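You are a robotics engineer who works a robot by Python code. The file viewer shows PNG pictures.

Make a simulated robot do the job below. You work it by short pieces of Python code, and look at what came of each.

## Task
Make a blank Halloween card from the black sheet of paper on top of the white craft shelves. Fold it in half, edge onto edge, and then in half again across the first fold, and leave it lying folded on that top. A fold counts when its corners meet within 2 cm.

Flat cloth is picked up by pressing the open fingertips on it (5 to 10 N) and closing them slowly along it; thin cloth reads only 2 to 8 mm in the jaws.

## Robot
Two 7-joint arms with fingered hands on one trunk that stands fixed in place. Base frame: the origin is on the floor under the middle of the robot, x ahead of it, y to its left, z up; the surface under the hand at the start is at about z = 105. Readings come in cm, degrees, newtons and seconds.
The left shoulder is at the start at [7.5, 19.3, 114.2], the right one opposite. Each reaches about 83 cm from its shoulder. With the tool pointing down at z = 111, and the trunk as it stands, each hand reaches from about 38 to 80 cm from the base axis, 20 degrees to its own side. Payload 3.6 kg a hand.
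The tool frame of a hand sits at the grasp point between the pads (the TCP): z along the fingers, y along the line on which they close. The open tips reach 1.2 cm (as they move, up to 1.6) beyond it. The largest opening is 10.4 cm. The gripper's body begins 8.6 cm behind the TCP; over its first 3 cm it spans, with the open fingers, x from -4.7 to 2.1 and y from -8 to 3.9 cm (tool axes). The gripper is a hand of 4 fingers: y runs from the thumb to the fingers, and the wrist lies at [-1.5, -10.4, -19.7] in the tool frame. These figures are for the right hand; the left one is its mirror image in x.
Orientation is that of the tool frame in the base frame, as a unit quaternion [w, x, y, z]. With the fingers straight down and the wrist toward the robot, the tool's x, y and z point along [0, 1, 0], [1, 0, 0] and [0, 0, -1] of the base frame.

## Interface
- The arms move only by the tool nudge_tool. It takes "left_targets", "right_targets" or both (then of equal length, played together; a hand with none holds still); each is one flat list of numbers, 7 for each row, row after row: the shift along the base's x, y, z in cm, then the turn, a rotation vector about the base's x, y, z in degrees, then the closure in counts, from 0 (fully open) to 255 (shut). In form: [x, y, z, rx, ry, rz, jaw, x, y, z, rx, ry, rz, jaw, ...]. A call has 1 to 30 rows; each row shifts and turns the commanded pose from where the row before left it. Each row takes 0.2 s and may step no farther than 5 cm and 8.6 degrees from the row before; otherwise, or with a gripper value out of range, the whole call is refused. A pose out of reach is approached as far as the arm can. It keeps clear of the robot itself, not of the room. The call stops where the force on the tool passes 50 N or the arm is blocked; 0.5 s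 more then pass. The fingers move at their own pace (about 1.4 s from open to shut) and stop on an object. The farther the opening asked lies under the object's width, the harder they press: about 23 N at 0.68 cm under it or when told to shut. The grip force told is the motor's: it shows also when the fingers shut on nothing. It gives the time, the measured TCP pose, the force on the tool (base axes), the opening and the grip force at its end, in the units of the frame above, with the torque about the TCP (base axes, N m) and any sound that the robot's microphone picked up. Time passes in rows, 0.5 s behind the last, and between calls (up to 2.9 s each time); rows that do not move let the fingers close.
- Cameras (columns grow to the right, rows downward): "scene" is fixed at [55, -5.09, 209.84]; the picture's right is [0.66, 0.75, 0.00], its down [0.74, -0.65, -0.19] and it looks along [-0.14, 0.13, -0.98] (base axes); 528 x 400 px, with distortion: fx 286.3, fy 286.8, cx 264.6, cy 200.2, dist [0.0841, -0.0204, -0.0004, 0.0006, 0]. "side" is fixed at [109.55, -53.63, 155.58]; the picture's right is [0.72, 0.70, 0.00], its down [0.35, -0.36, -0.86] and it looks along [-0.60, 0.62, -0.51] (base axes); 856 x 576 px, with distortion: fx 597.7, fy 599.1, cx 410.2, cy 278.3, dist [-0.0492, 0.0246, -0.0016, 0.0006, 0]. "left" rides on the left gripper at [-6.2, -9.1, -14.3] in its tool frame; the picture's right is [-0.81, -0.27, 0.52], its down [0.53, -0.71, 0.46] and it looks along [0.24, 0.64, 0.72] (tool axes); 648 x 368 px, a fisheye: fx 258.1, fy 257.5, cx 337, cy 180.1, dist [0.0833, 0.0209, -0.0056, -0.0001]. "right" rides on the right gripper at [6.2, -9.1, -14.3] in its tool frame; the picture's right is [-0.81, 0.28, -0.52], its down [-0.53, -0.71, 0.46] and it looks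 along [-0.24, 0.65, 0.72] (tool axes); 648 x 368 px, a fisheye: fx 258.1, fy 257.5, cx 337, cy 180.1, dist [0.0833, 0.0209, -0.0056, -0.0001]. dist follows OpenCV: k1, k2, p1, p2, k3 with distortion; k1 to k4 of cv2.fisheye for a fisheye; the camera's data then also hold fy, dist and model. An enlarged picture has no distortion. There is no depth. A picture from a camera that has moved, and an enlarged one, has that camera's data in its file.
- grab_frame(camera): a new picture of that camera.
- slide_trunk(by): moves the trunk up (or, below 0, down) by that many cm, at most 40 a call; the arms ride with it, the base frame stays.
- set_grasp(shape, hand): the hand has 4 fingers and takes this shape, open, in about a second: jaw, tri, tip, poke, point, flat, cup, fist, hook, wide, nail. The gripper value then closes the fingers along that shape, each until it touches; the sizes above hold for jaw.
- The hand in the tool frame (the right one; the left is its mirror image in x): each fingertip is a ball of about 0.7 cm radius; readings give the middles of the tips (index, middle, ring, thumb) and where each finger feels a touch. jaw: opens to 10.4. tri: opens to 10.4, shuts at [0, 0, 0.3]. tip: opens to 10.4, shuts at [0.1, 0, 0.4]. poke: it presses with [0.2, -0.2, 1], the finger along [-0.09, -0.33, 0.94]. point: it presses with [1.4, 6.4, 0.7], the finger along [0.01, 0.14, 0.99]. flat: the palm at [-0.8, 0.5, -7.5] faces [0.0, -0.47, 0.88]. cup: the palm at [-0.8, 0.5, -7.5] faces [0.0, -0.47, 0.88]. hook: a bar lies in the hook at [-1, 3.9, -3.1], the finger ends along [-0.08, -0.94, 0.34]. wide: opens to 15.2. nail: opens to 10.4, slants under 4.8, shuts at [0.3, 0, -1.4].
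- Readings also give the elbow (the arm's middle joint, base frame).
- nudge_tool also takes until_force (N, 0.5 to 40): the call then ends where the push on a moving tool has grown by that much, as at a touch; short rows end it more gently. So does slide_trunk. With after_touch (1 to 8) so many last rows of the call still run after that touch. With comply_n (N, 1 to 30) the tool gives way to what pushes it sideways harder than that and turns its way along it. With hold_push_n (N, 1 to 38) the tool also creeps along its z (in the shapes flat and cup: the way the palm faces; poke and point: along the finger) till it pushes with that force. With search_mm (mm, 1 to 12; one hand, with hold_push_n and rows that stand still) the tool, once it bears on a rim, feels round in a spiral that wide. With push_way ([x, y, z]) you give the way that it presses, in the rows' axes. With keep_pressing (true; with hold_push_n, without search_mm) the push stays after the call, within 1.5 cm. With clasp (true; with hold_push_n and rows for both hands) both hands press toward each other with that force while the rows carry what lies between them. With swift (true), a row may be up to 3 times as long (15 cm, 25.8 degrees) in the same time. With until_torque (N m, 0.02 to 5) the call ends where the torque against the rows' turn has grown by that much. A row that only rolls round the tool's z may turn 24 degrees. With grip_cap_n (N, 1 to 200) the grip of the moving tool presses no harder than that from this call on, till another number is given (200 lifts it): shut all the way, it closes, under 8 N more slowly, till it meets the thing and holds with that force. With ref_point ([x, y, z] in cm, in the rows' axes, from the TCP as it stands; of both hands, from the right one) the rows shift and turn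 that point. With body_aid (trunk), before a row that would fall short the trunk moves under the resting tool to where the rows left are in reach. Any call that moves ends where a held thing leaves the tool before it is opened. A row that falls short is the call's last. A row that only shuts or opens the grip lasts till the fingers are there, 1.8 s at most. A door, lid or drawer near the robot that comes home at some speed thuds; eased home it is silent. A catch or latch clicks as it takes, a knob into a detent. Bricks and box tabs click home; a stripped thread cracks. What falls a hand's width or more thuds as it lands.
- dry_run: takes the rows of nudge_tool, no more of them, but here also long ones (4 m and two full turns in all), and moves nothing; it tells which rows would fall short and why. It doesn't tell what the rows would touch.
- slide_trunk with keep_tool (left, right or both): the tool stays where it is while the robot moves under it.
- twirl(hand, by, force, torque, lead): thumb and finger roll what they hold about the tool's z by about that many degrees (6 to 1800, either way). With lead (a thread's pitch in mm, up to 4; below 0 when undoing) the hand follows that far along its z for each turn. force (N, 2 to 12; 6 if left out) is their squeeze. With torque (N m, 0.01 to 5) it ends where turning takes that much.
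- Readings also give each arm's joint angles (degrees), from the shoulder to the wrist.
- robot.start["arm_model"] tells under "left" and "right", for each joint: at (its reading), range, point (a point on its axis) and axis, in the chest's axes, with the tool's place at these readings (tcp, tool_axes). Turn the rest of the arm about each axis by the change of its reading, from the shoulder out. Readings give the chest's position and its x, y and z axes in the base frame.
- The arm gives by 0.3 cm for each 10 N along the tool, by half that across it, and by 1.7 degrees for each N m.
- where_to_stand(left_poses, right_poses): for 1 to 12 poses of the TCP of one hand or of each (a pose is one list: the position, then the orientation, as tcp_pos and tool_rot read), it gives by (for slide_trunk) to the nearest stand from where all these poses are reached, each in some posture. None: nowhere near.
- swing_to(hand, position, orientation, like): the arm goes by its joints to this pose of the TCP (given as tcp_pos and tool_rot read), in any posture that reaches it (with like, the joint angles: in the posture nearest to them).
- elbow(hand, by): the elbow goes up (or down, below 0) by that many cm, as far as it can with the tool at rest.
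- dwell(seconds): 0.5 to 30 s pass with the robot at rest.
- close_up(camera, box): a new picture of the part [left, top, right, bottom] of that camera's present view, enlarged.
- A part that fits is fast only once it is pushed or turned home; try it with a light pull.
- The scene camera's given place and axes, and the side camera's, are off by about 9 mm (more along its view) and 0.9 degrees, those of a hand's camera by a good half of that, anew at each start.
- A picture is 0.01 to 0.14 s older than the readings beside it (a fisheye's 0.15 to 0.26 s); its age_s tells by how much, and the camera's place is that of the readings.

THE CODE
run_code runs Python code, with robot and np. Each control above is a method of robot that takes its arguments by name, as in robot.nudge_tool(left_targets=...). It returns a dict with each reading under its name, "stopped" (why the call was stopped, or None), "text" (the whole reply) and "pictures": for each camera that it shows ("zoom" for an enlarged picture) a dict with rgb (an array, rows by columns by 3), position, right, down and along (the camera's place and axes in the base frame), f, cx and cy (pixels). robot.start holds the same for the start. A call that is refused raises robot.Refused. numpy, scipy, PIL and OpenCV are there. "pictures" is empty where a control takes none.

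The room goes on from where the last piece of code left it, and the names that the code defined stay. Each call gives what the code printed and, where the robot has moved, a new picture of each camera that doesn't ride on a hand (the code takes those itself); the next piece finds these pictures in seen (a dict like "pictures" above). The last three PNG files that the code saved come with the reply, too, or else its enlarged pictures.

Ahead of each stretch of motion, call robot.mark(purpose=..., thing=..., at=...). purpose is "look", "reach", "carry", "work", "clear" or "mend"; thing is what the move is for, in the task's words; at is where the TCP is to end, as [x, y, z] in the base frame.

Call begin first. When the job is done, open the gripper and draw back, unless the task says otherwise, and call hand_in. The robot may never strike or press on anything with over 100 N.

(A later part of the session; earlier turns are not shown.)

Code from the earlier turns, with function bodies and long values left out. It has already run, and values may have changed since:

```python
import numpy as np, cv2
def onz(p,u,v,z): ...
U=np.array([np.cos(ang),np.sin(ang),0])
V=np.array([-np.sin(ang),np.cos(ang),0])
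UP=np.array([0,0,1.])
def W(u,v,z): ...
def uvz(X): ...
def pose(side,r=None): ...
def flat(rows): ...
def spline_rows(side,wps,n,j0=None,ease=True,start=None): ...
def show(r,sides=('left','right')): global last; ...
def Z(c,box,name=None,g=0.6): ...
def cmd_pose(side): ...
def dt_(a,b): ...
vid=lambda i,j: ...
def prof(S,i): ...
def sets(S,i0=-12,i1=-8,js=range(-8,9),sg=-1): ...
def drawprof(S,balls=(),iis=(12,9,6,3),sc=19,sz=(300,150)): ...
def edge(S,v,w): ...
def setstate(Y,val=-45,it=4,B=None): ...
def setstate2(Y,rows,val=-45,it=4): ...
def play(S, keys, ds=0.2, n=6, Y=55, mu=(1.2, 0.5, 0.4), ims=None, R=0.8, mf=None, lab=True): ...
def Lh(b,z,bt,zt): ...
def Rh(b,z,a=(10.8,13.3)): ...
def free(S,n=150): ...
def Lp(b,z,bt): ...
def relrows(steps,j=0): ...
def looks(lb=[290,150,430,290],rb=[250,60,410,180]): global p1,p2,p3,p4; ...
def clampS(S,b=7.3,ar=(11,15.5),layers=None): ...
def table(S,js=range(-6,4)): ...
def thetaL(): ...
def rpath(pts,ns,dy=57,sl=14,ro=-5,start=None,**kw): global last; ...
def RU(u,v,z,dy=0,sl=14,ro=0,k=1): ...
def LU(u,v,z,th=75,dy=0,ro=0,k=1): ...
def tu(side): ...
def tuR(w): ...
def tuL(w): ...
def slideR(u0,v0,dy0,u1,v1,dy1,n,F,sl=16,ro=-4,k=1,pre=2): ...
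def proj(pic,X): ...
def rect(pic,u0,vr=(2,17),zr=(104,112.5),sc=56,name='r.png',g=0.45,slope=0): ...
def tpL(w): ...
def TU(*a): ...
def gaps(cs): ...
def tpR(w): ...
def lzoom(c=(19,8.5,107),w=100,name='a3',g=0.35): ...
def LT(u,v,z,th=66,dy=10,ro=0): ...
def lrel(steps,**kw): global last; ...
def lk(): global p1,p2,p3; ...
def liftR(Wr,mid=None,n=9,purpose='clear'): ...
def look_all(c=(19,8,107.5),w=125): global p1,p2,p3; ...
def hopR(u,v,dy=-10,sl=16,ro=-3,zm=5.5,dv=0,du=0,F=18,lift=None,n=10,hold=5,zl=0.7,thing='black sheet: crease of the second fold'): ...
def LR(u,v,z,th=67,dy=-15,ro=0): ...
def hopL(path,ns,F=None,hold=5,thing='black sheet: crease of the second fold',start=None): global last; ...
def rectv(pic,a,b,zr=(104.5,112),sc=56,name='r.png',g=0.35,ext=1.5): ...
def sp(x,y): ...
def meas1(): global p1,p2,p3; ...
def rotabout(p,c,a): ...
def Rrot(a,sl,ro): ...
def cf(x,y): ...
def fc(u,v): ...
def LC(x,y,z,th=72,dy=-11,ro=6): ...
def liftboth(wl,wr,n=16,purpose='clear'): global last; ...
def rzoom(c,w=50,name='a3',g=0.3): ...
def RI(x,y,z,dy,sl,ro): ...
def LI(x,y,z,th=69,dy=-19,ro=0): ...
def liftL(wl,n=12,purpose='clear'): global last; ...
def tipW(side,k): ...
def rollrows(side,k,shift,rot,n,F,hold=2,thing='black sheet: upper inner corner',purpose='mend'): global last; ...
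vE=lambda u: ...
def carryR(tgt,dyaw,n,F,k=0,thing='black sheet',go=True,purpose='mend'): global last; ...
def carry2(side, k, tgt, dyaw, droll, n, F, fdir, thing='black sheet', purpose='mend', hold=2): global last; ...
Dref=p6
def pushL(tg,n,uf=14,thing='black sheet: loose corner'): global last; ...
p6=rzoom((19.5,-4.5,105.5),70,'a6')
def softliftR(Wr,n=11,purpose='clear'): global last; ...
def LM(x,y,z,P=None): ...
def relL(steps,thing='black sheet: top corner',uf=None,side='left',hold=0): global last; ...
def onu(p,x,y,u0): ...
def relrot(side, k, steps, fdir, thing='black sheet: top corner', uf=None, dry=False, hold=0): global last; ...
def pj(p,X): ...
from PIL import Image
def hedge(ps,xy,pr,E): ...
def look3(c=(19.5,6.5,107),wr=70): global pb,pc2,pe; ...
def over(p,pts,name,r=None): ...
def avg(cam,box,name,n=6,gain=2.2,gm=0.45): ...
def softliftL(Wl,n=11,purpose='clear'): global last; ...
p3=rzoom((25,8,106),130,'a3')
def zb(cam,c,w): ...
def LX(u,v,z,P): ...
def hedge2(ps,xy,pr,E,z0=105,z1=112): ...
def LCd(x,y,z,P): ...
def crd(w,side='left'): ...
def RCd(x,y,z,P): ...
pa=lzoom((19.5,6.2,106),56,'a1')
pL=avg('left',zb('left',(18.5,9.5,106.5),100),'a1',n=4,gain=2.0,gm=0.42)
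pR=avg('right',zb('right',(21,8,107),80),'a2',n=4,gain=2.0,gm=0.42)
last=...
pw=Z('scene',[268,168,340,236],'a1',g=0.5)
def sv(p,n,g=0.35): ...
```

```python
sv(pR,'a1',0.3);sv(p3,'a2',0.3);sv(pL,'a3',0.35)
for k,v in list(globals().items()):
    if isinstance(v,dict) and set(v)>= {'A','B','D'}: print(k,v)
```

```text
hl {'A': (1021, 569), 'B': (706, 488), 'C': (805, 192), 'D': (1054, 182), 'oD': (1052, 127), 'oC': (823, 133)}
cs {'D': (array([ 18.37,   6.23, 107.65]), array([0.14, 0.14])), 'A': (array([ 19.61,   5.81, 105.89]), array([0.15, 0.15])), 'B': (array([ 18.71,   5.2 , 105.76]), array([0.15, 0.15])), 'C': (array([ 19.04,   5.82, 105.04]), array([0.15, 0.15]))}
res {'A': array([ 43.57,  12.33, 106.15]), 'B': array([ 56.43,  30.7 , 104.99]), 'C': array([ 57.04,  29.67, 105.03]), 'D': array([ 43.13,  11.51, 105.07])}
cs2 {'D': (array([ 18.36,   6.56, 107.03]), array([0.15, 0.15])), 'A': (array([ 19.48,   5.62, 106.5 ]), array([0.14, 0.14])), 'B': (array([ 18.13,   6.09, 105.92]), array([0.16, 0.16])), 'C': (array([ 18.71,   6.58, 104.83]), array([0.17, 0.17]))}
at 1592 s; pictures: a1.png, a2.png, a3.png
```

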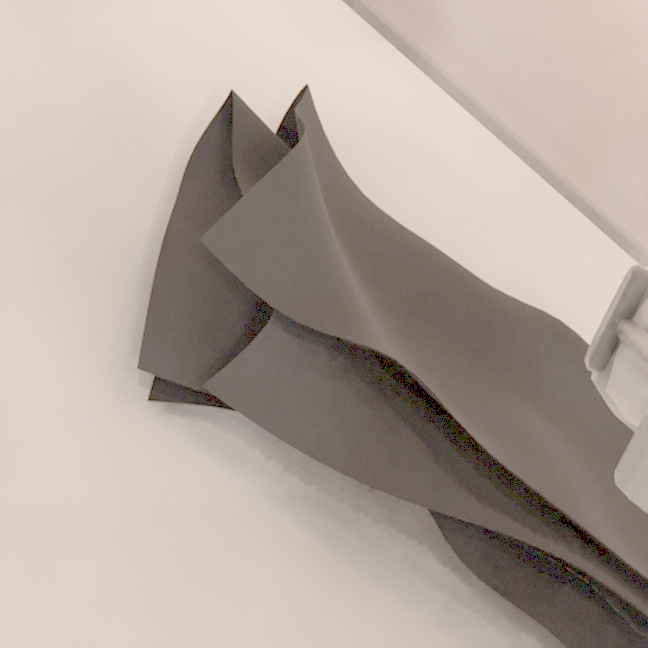

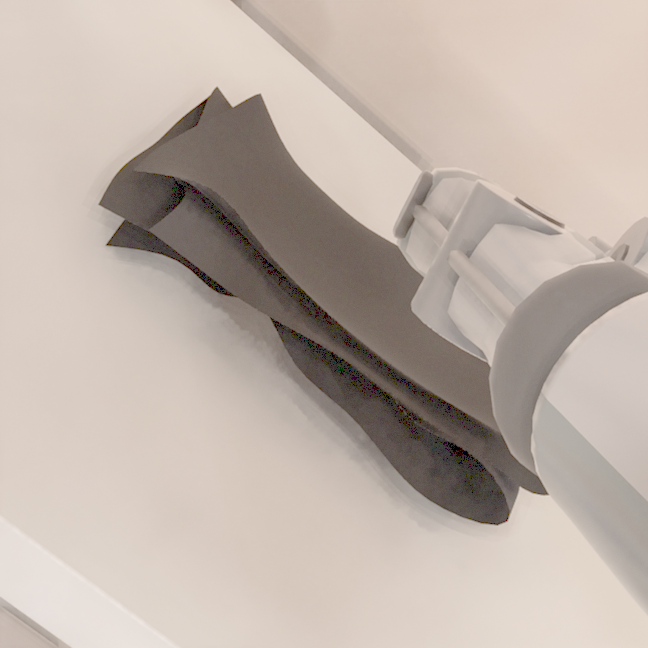

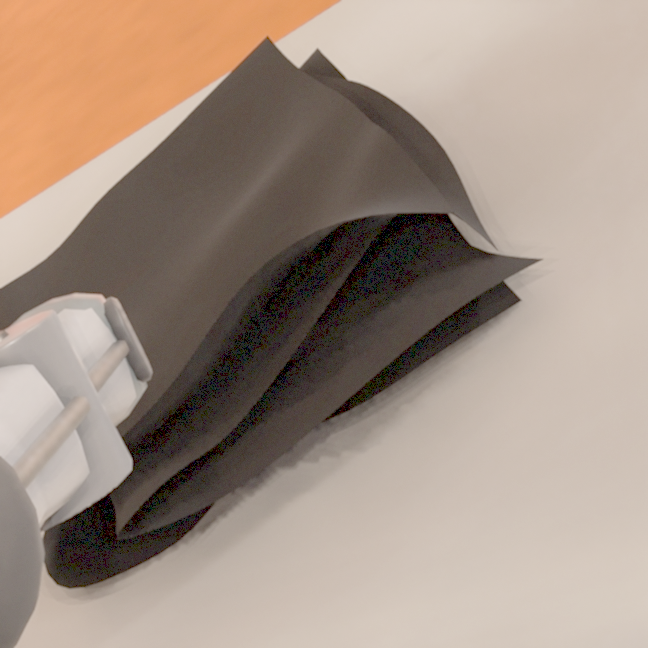

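```python
CO=np.array([20.8,5.85]);CY=14
q=cf(9.5,3.5);print(q)
ok=hopR(q[0],q[1],dy=0,sl=24,ro=-14,zm=5.0,du=-1.5,dv=-0.8,F=5,lift=1.5,n=13,hold=6,zl=0.95,thing='black sheet: hold the card')
pw=Z('scene',[268,168,340,236],'a1',g=0.5)
ps=Z('side',[385,212,465,272],'a2',g=0.42)
pr=rzoom((20.5,7.5,106.5),60,'a3')
print(crd(pose('left')))
```

```text
[29.17 11.54]
None [-0.4, 0.2, 0.6]
t 1596.7 stopped None
right tcp uvz [ 29.79   1.24 102.84] F [0.0, -0.1, 3.9] T [0.34, -0.18, -0.03] gap 9.59 grip 0.0 q [121.3, 24.5, -78.5, 114.5, 62.4, -74.2, 34.4] elbow [ 45.44 -33.38 115.87]
   tips [[27.04, 10.41, 105.76], [29.22, 11.77, 105.76], [31.32, 11.07, 106.6], [24.25, 6.08, 106.86]]
  | left_mean force: [0.83, -0.77, 6.75]
  | left_still pressing with: 6
  | left_touch: [-, [1.14, 10.52, -1.47], [3.33, 9.59, -1.86], -]
  | right_mean force: [0.14, 0.06, 2.54]
  | right_still pressing with: 5
  | right joints allow a turn about the tool's z of: [160.0, -180.0]
  | chest position: [5.6, -0.02, 115.64]
cop [ 27.31  10.74 105.05]
[[-3.13, 0.63, 105.91], [-1.13, 2.16, 105.4], [-1.13, 4.5, 105.43], [-8.28, 0.02, 107.31]]
at 1597 s; pictures: scene, side, a1.png, a2.png, a3.png
```

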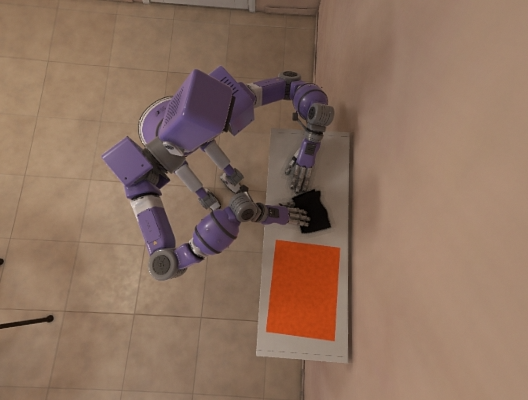

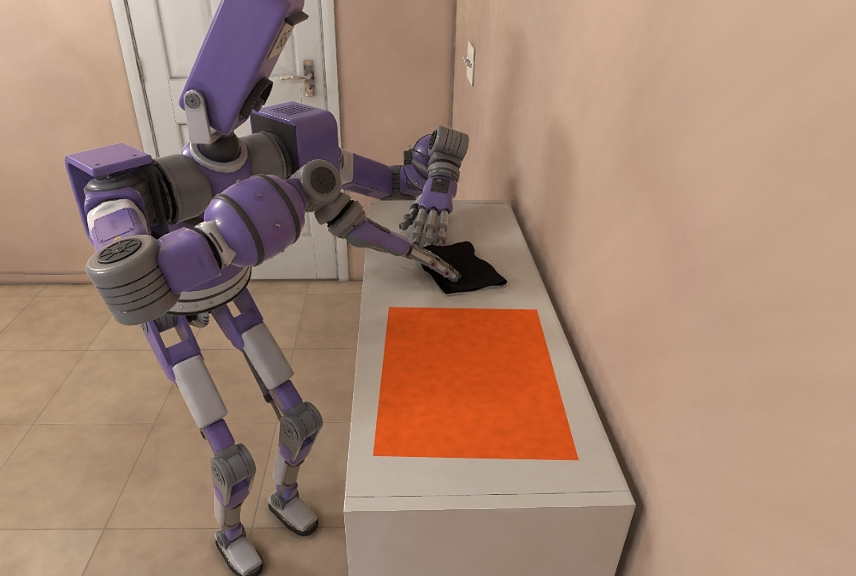

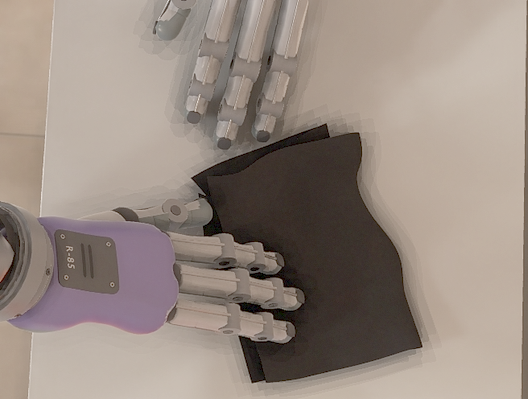

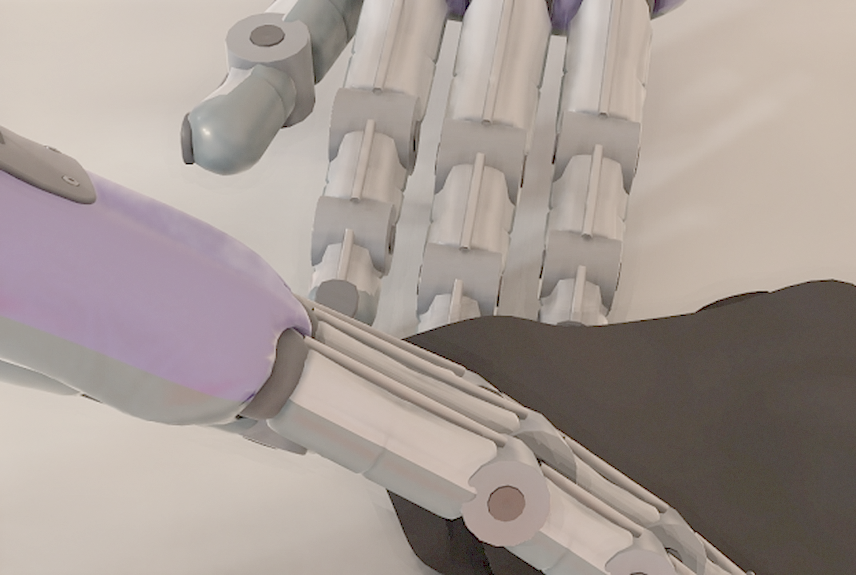

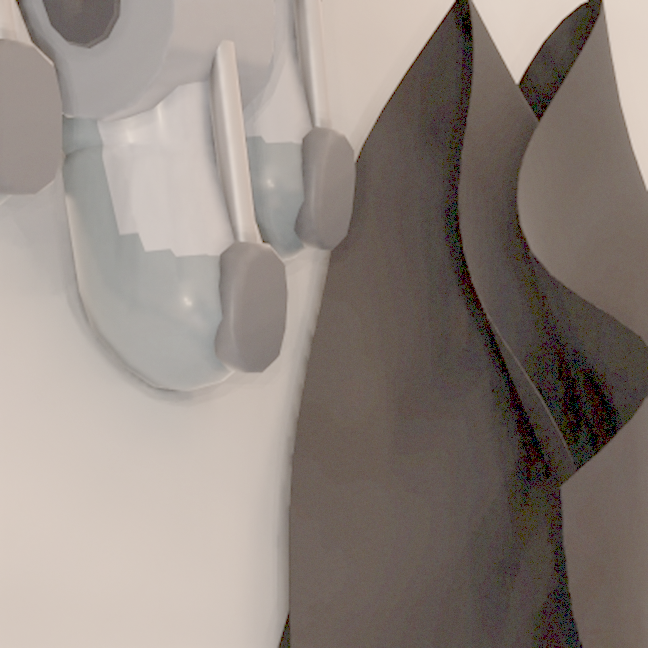

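```python
pe=Z('scene',[276,172,312,208],'a1',g=0.42)
for nm,(x,y,z) in dict(B=(190,179,105.5),D=(207,177,106.5),Bmid=(240,154,105.4),rearL_low=(327,124,105.3),rearL_up=(359,133,106.3),frontR_low=(251,382,105.3),rearR=(421,347,105.6)).items():
    print(nm,uvz(onz(pw,x,y,z)).round(2))
pr=rzoom((22,6.5,106.2),100,'a3')
pl=lzoom((22,6.5,106.2),70,'a2')
print(tu('left'),tu('right'))
```

```text
B [ 22.04   5.36 105.5 ]
D [ 22.08   6.33 106.5 ]
Bmid [ 20.35   8.48 105.4 ]
rearL_low [ 18.27  13.94 105.3 ]
rearL_up [ 19.02  15.75 106.3 ]
frontR_low [ 34.53   9.23 105.3 ]
rearR [ 32.15  19.56 105.6 ]
[[17.8, 5.7, 105.9], [19.1, 7.6, 105.5], [18.6, 10.0, 105.5], [12.8, 3.9, 107.3]] [[27.0, 10.4, 105.8], [29.2, 11.8, 105.8], [31.3, 11.1, 106.6], [24.3, 6.1, 106.9]]
at 1597 s; pictures: a1.png, a3.png, a2.png
```

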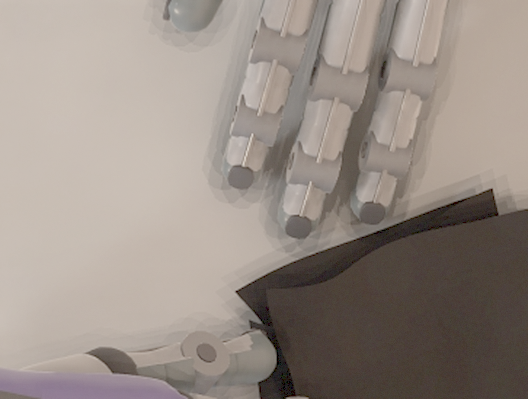

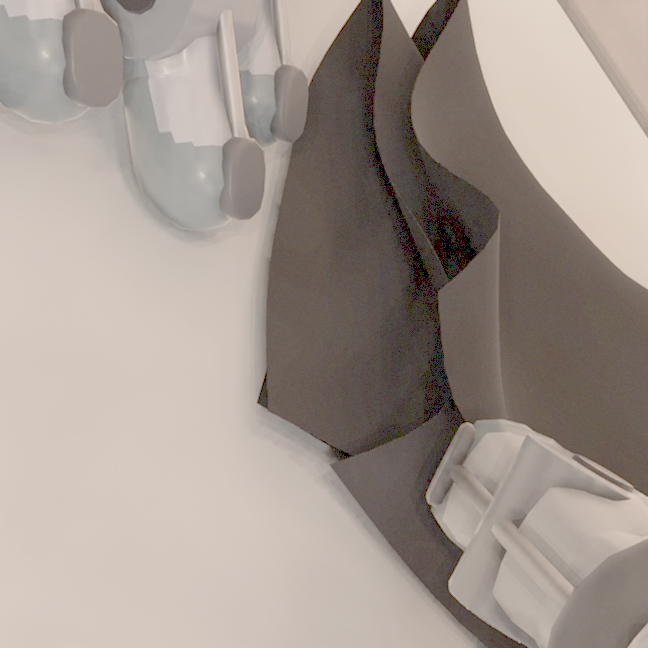

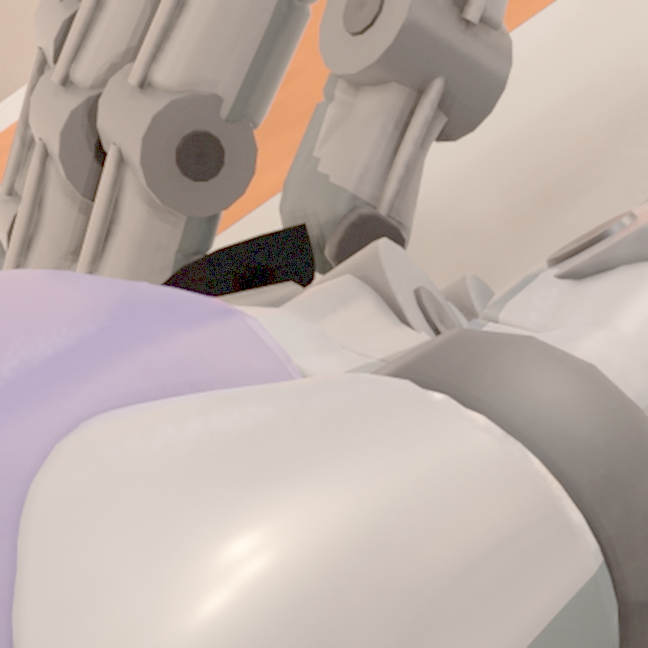

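```python
print('D',TU((pe,268,289),(pr,440,290)),'A',TU((pe,249,321),(pr,332,463)),'B',TU((pe,235,291),(pr,258,403)))
E=np.array([(440,290),(470,262),(498,235),(498,212),(470,185),(440,163),(420,140),(412,110),(417,80),(428,55),(445,25),(461,0)],float)
for xy in [(290,287),(310,285),(330,277),(350,264),(370,251),(390,241),(420,232),(460,223)]:
    print(xy,hedge2(pe,xy,pr,E,105,110))
EB=np.array([(258,403),(267,370),(267,280),(280,200),(300,130),(315,75),(340,30),(363,0)],float)
for xy in [(260,277),(300,260),(340,245),(380,231),(420,216)]:
    print('B',xy,hedge2(pe,xy,pr,EB,104.8,107))
```

```text
D (array([ 22.25,   6.28, 107.77]), array([0.04, 0.04])) A (array([ 22.89,   5.88, 105.59]), array([0.06, 0.06])) B (array([ 21.88,   5.41, 105.61]), array([0.08, 0.08]))
(290, 287) (array([ 22.21,   6.98, 107.82]), np.float64(0.3))
(310, 285) (array([ 22.2 ,   7.58, 108.18]), np.float64(0.0))
(330, 277) (array([ 21.9 ,   8.23, 108.08]), np.float64(0.2))
(350, 264) (array([ 21.38,   8.92, 107.7 ]), np.float64(0.6))
(370, 251) (array([ 20.86,   9.61, 107.34]), np.float64(0.2))
(390, 241) (array([ 20.49,  10.28, 107.2 ]), np.float64(0.1))
(420, 232) (array([ 20.14,  11.26, 107.12]), np.float64(0.3))
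(460, 223) (array([ 19.83,  12.55, 107.22]), np.float64(0.3))
B (260, 277) (array([ 21.48,   6.21, 105.64]), np.float64(0.0))
B (300, 260) (array([ 20.85,   7.54, 105.52]), np.float64(0.0))
B (340, 245) (array([ 20.3 ,   8.86, 105.5 ]), np.float64(0.4))
B (380, 231) (array([ 19.81,  10.17, 105.54]), np.float64(0.4))
B (420, 216) (array([ 19.29,  11.47, 105.66]), np.float64(0.4))
at 1597 s; pictures: none, as the robot has not moved
```

```python
print(uvz(cmd_pose('left')[0]),uvz(pose('left')[0]))
dz=pose('left')[0][2]-cmd_pose('left')[0][2]
relL([(0,0,max(dz,0)+0.55,3)],thing='black sheet: lower margin')
p,R=pose('right');ref=W(28,11,105.2)-p
n=12;w=np.sin(np.linspace(0.25,np.pi-0.25,n));w/=w.sum()
rows=[list((U*-1.45+V*-2.7)*a)+[0,0,-11*a,0] for a in w]
print(robot.dry_run(right_targets=flat(rows),ref_point=ref.tolist())['text'][:80])
robot.mark(purpose='mend',thing='black sheet: slide it back left',at=(p+U*-1.45+V*-2.7).round(1).tolist())
r=robot.nudge_tool(right_targets=flat(rows+[[0]*7]),ref_point=ref.tolist(),hold_push_n=5,push_way=[0,0,-1],keep_pressing=True);last={**last,**r};show(r,('right',))
pe=Z('scene',[272,170,308,206],'a1',g=0.42)
pr=rzoom((20,6,106.2),100,'a3')
print(tu('left'))
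```

```text
[  9.4    8.15 100.54] [  9.34   8.14 100.96]
None FL [0.1, -0.5, 0.3] FR [-0.3, 0.2, 6.0] [[17.837191174025826, 5.713165914654704, 106.47284131129446], [19.05246929102041, 7.673049240843435, 105.63352227416884], [18.660617646539578, 9.925216439913974, 105.66661602204421]]
every row is in reach
right fingertips at the last pose, as now bent (base frame
t 1600.9 stopped None
right tcp uvz [ 26.54  -1.65 102.94] F [1.4, 0.7, 5.1] T [0.38, -0.27, -0.1] gap 9.59 grip 0.1 q [122.9, 20.9, -78.8, 122.7, 58.3, -86.6, 54.2] elbow [ 44.67 -31.69 117.05]
   tips [[25.57, 7.88, 105.76], [27.93, 8.81, 105.71], [29.97, 7.69, 106.68], [22.07, 4.15, 107.02]]
  | right_still pressing with: 5
  | right joints allow a turn about the tool's z of: [140.0, -210.0]
  | chest position: [5.63, 0.01, 115.64]
[[17.8, 5.7, 106.5], [19.2, 7.6, 106.0], [18.7, 10.0, 106.0], [12.9, 3.8, 108.0]]
at 1601 s; pictures: scene, side, a1.png, a3.png
```

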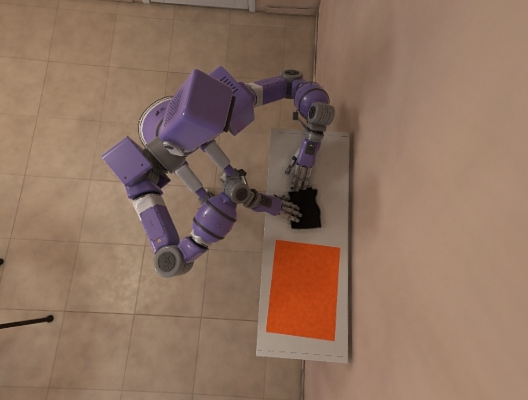

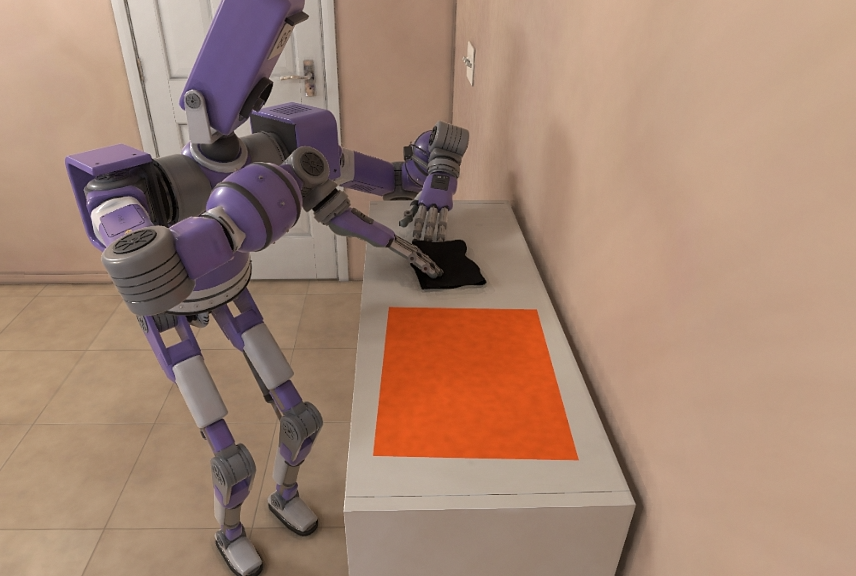

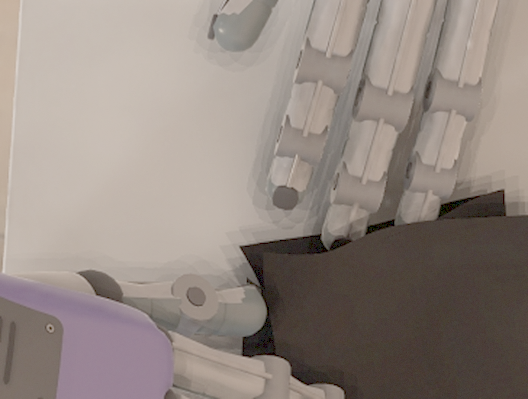

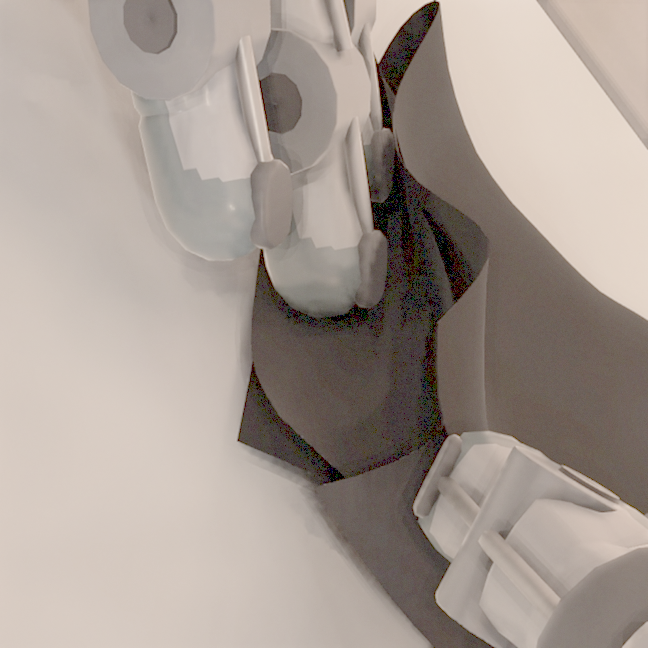

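```python
CO=np.array([19.9,4.75]);CY=6
for P in [(-2,30,-58),(-2,24,-58),(-2,22,-58),(-2,20,-52),(-2,16,-23),(-2,26,-66)]:
    print(P,crd(RCd(0,0,106.7,P),'right'))
robot.mark(purpose='mend',thing='black sheet: lower margin',at=(pose('left')[0]-UP*0.4).round(1).tolist())
r=robot.nudge_tool(left_targets=[0]*7*6,hold_push_n=6,push_way=[0,0,-1],keep_pressing=True);last={**last,**r};show(r,('left',))
softliftR(RCd(0.1,-1.6,108.6,(-2,24,-58)),n=13,purpose='mend')
pe=Z('scene',[272,170,308,206],'a1',g=0.42)
pc2=Z('side',[394,222,442,258],'a3',g=0.4)
pr=rzoom((20.2,5,106.8),80,'a2')
```

```text
(-2, 30, -58) [[0.02, 0.15, 106.7], [1.61, 1.89, 107.83], [2.66, 1.88, 109.95], [-2.25, -4.66, 107.06]]
(-2, 24, -58) [[0.02, 0.15, 106.7], [1.59, 1.76, 108.03], [2.61, 1.53, 110.15], [-2.25, -4.67, 106.53]]
(-2, 22, -58) [[0.02, 0.15, 106.7], [1.58, 1.71, 108.09], [2.59, 1.41, 110.21], [-2.25, -4.66, 106.35]]
(-2, 20, -52) [[0.02, 0.15, 106.7], [1.76, 1.58, 108.01], [2.95, 1.14, 110.01], [-2.46, -4.55, 106.34]]
(-2, 16, -23) [[0.02, 0.15, 106.7], [2.39, 1.13, 107.19], [4.23, 0.23, 108.38], [-3.17, -4.1, 107.07]]
(-2, 26, -66) [[0.02, 0.15, 106.7], [1.32, 1.92, 108.11], [2.09, 1.86, 110.35], [-1.94, -4.8, 106.53]]
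t 1602.4 stopped None
left tcp uvz [  9.2    8.04 101.24] F [-0.2, 1.3, 4.4] T [-0.28, -0.33, -0.04] gap 0.0 grip 0.0 q [30.5, 59.6, 26.5, 127.4, 103.1, -82.3, -17.9] elbow [-26.07   4.72 100.09]
   tips [[17.69, 5.68, 106.16], [19.06, 7.6, 105.68], [18.59, 9.94, 105.75], [12.76, 3.78, 107.56]]
  | left_mean force: [-0.96, 0.9, 2.94]
  | left_still pressing with: 6
  | right_mean force: [1.47, -0.53, 5.41]
  | right_still pressing with: 5
  | left joints allow a turn about the tool's z of: [170.0, -40.0]
  | chest position: [5.6, 0.0, 115.64]
every row is in reach
None [[20.2, 3.3, 108.6], [21.4, 5.1, 110.0], [22.5, 5.0, 112.1], [18.4, -1.7, 108.4]]
at 1607 s; pictures: scene, side, a1.png, a3.png, a2.png
```

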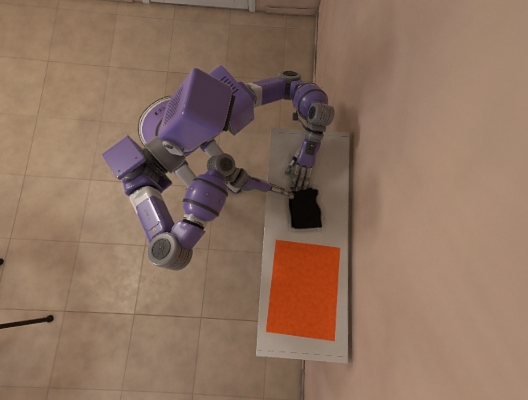

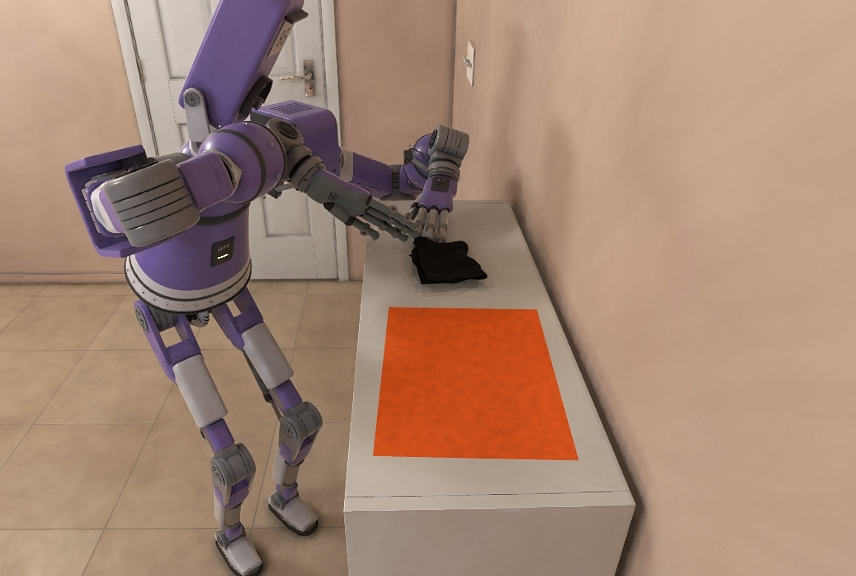

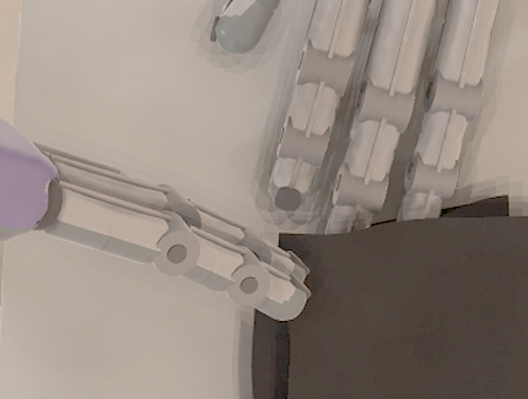

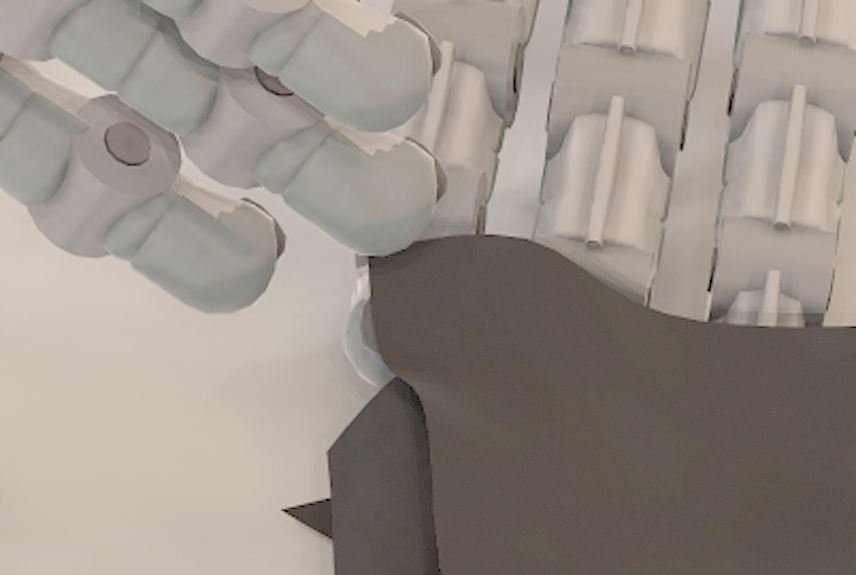

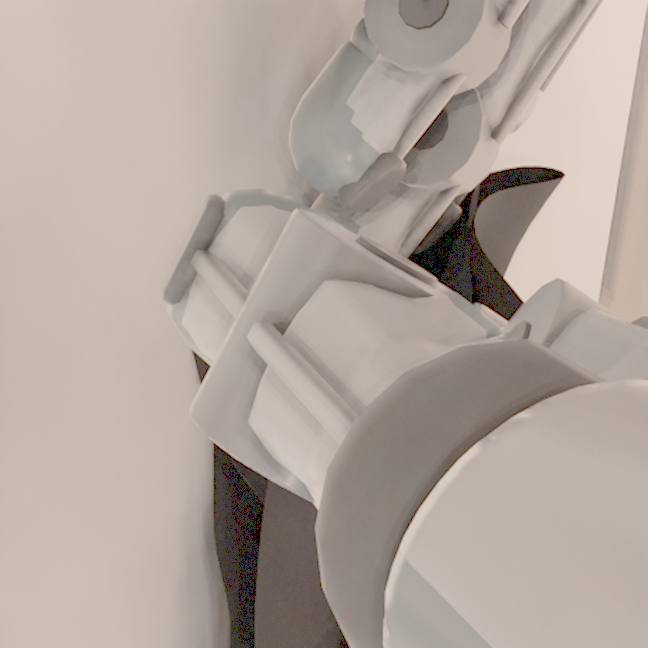

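```python
print('D',TU((pe,279,233),(pc2,370,257)))
for z in (106,106.5,107,107.5): print(z,uvz(onz(pc2,328,452,z)).round(2),uvz(onz(pc2,398,378,z)).round(2))
print('Dright',TU((pe,289,390),(pc2,432,480)))
ps=Z('side',[385,212,485,292],'a2',g=0.42)
pw=Z('scene',[268,168,340,236],'a1',g=0.5)
pl=lzoom((20,5,107.5),80,'a3')
print(tu('left'), tu('right'))
```

```text
D (array([ 19.85,   5.09, 108.3 ]), array([0.03, 0.03]))
106 [ 20.45   4.52 106.  ] [ 18.57   5.5  106.  ]
106.5 [ 21.4    4.45 106.5 ] [ 19.54   5.43 106.5 ]
107 [ 22.35   4.39 107.  ] [ 20.51   5.35 107.  ]
107.5 [ 23.3    4.33 107.5 ] [ 21.48   5.28 107.5 ]
Dright (array([ 24.93,   5.46, 107.96]), array([0.05, 0.05]))
[[17.9, 5.9, 106.2], [19.2, 7.8, 105.8], [18.7, 10.1, 105.8], [12.9, 4.0, 107.6]] [[20.2, 3.3, 108.6], [21.4, 5.1, 110.0], [22.5, 5.0, 112.1], [18.4, -1.7, 108.4]]
at 1607 s; pictures: a2.png, a1.png, a3.png
```

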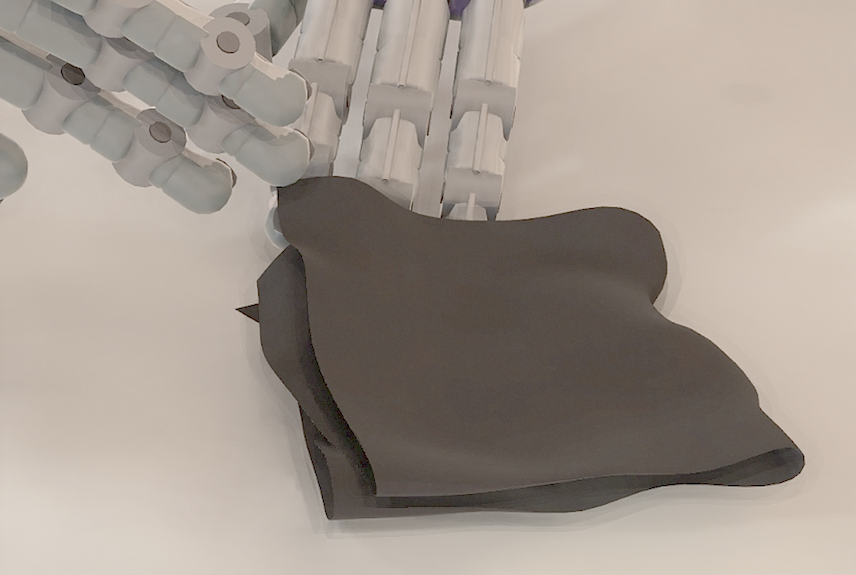

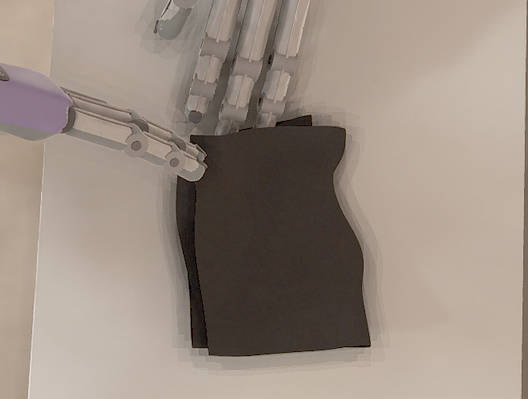

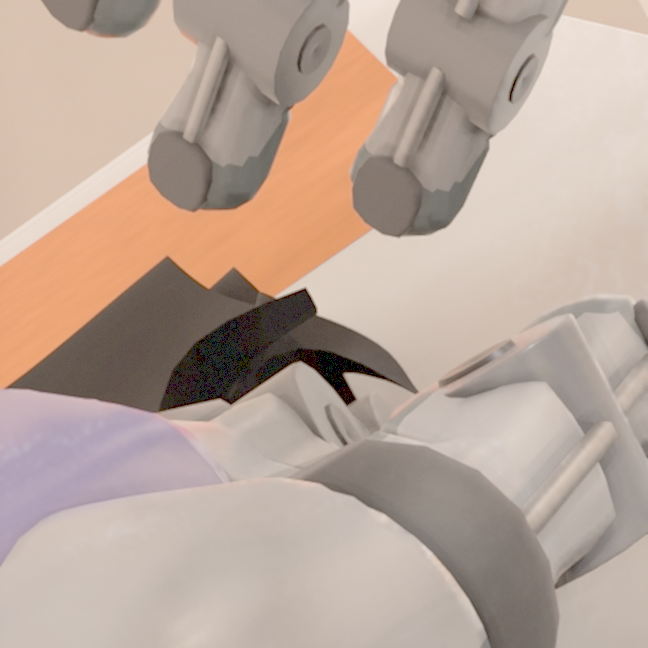

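```python
CO=np.array([19.85,5.09]);CY=4
def goR(Ws,n,thing='black sheet: top corner',hold=1):
    global last
    rows=spline_rows('right',Ws,n,j0=0,start=cmd_pose('right'))
    t=robot.dry_run(right_targets=flat(rows))['text'][:200].split('\n')[0]
    if not t.startswith('every'): print(t);return False
    robot.mark(purpose='mend',thing=thing,at=Ws[-1][0].round(1).tolist())
    r=robot.nudge_tool(right_targets=flat(rows+[[0]*7]*hold));last={**last,**r};print(r['stopped'],'FR',r['right_contact_force'],'FL',r['left_contact_force'],[fc(*uvz(tipW('right',k))[:2]).tolist()+[round(uvz(tipW('right',k))[2],2)] for k in range(4)]);return True
def goL(Ws,n,thing='black sheet: top corner',hold=1,uf=None):
    global last
    rows=spline_rows('left',Ws,n,j0=0,start=cmd_pose('left'))
    t=robot.dry_run(left_targets=flat(rows))['text'][:200].split('\n')[0]
    if not t.startswith('every'): print(t);return False
    robot.mark(purpose='mend',thing=thing,at=Ws[-1][0].round(1).tolist())
    kw={'until_force':uf} if uf else {}
    r=robot.nudge_tool(left_targets=flat(rows+[[0]*7]*hold),**kw);last={**last,**r};print(r['stopped'],'FL',r['left_contact_force'],'FR',r['right_contact_force'],[fc(*uvz(tipW('left',k))[:2]).tolist()+[round(uvz(tipW('left',k))[2],2)] for k in range(4)]);return True
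P=(-4,24,-58)
goR([RCd(0.1,-1.25,107.5,P),RCd(0.15,-0.6,107.2,P),RCd(0.25,0.3,107.25,P)],9)
def lk(c=(20.4,5.5,107)):
    global pe,pc2,pl
    pe=Z('scene',[272,170,308,206],'a1',g=0.42)
    pc2=Z('side',[394,222,442,258],'a3',g=0.4)
    pl=lzoom(c,70,'a2')
lk()
```

```text
None FR [0.4, -0.8, -0.5] FL [0.1, -0.8, 6.1] [[0.32, 0.45, np.float64(107.15)], [1.66, 2.1, np.float64(108.48)], [2.79, 1.86, np.float64(110.57)], [-2.04, -4.3, np.float64(106.9)]]
at 1609 s; pictures: scene, side, a1.png, a3.png, a2.png
```

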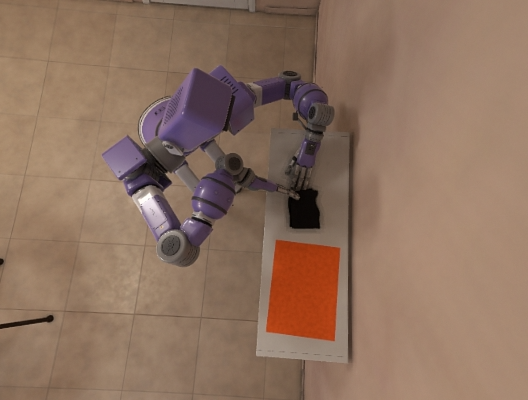

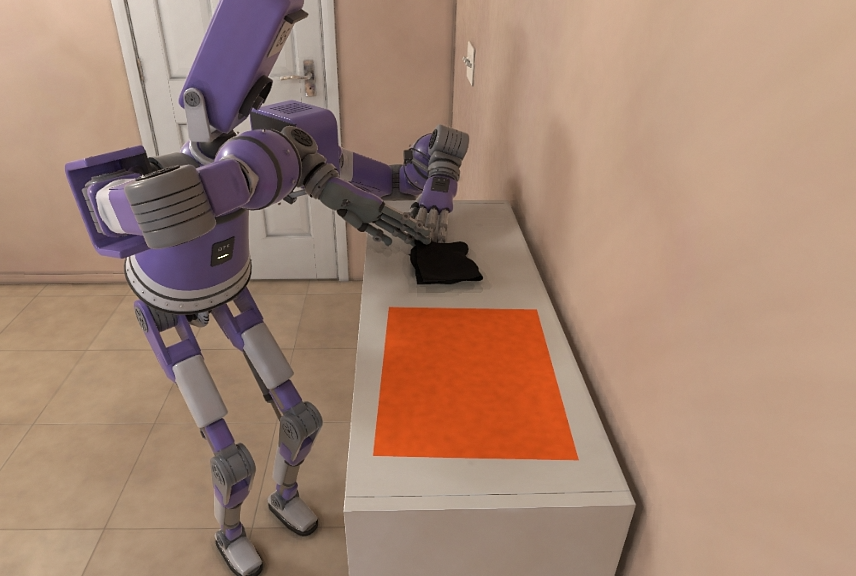

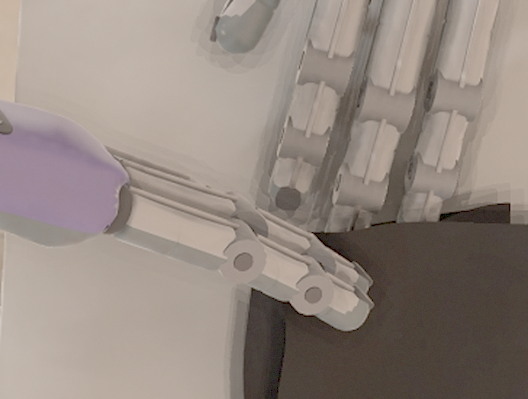

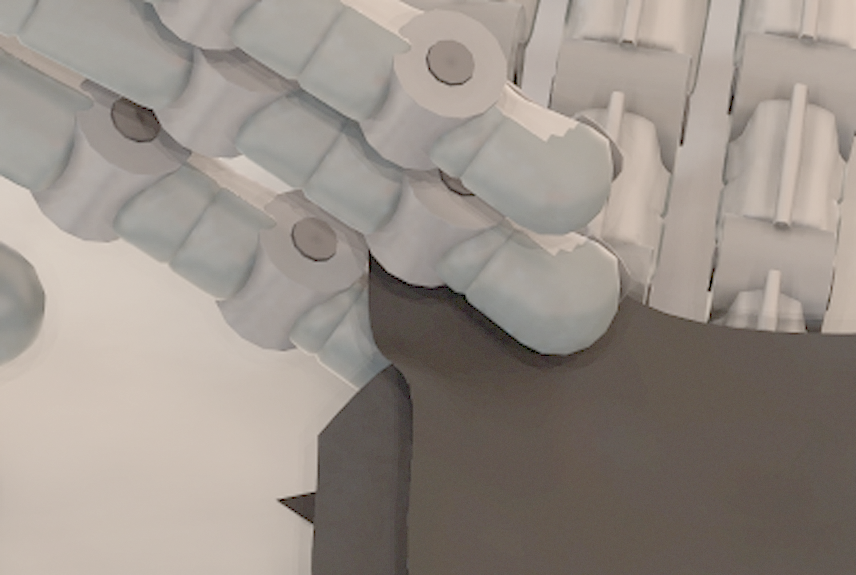

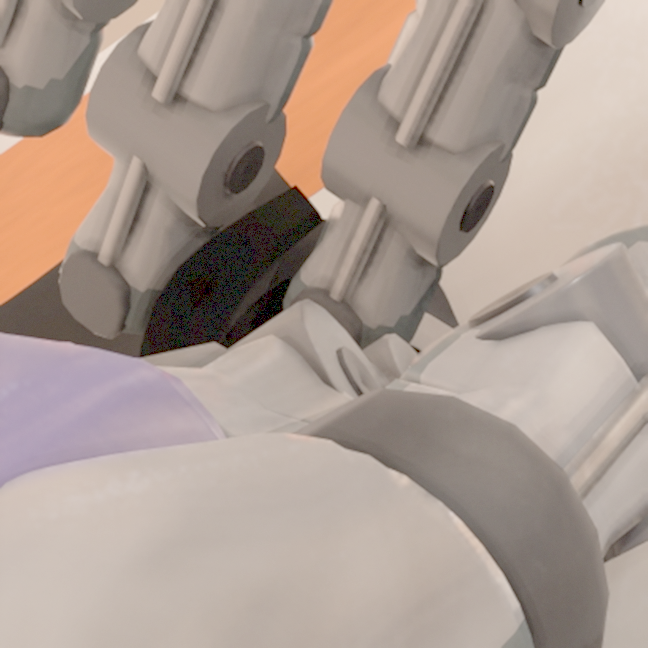

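```python
P=(-4,24,-58);P2=(-4,22,-50)
goR([RCd(0.15,0.25,107.9,P),RCd(0.8,0.3,108.1,P),RCd(1.8,0.45,107.7,P2)],9)
lk((21,5.5,107.5))
```

```text
None FR [-1.0, -0.1, 0.0] FL [-0.1, -0.4, 5.4] [[1.92, 0.55, np.float64(107.62)], [3.51, 2.06, np.float64(108.84)], [4.88, 1.66, np.float64(110.75)], [-0.71, -4.07, np.float64(107.45)]]
at 1611 s; pictures: scene, side, a1.png, a3.png, a2.png
```

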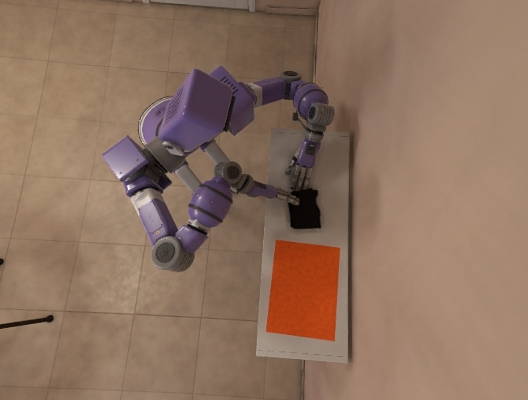

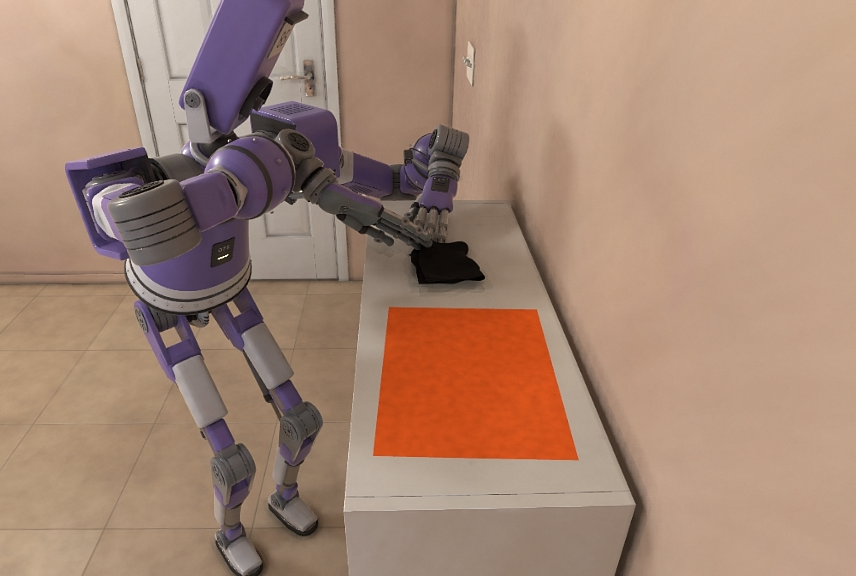

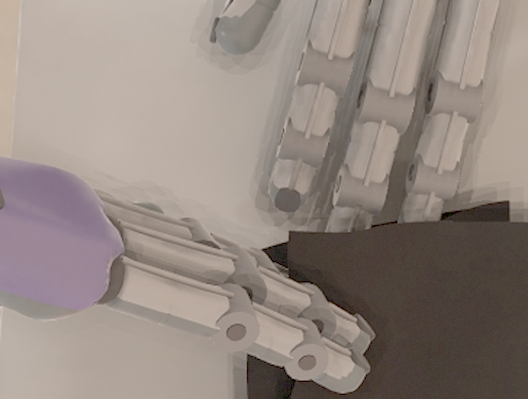

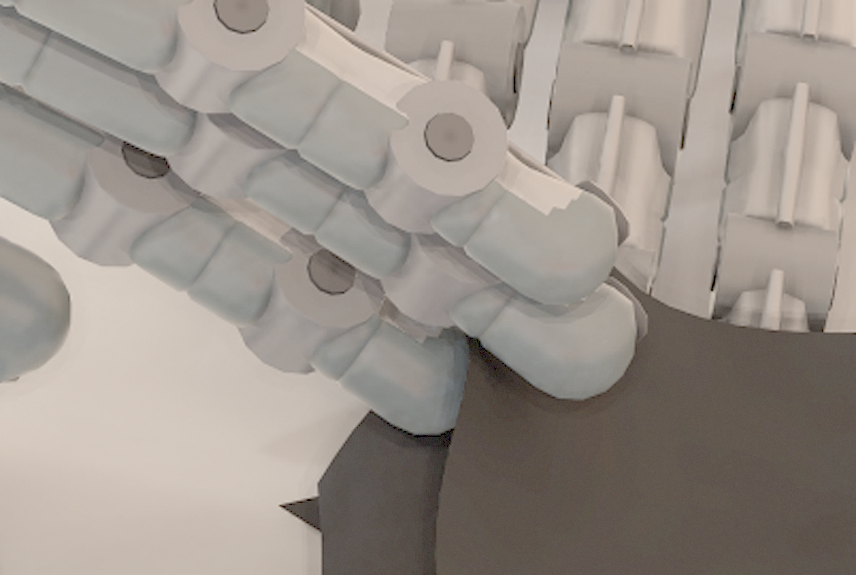

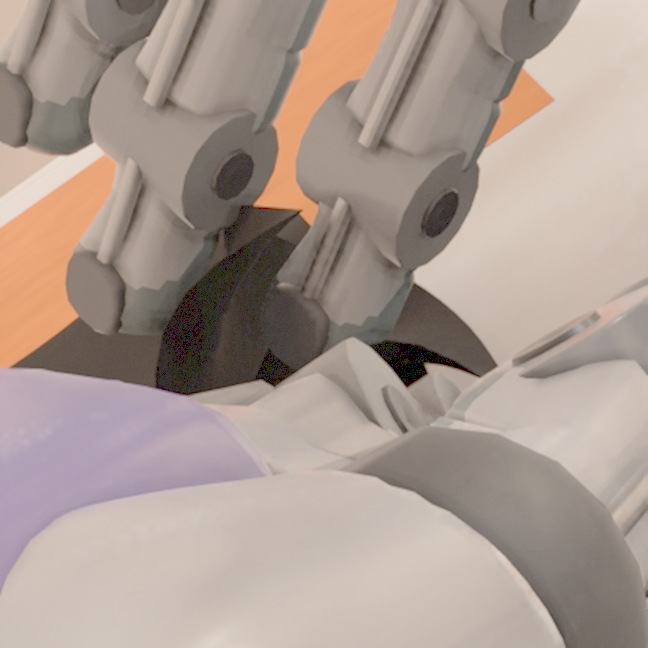

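```python
P3=(-4,16,-27)
goR([RCd(1.85,0.5,107.3,(-4,19,-38)),RCd(1.85,0.45,106.95,P3)],8)
lk((21,5.5,107.3))
pr=rzoom((20.5,5.3,107),70,'a2')
```

```text
None FR [0.0, 0.1, -0.3] FL [0.2, -0.7, 4.9] [[1.96, 0.64, np.float64(106.85)], [4.09, 1.73, np.float64(107.61)], [5.95, 0.86, np.float64(108.83)], [-1.26, -3.59, np.float64(107.02)]]
at 1613 s; pictures: scene, side, a1.png, a3.png, a2.png
```

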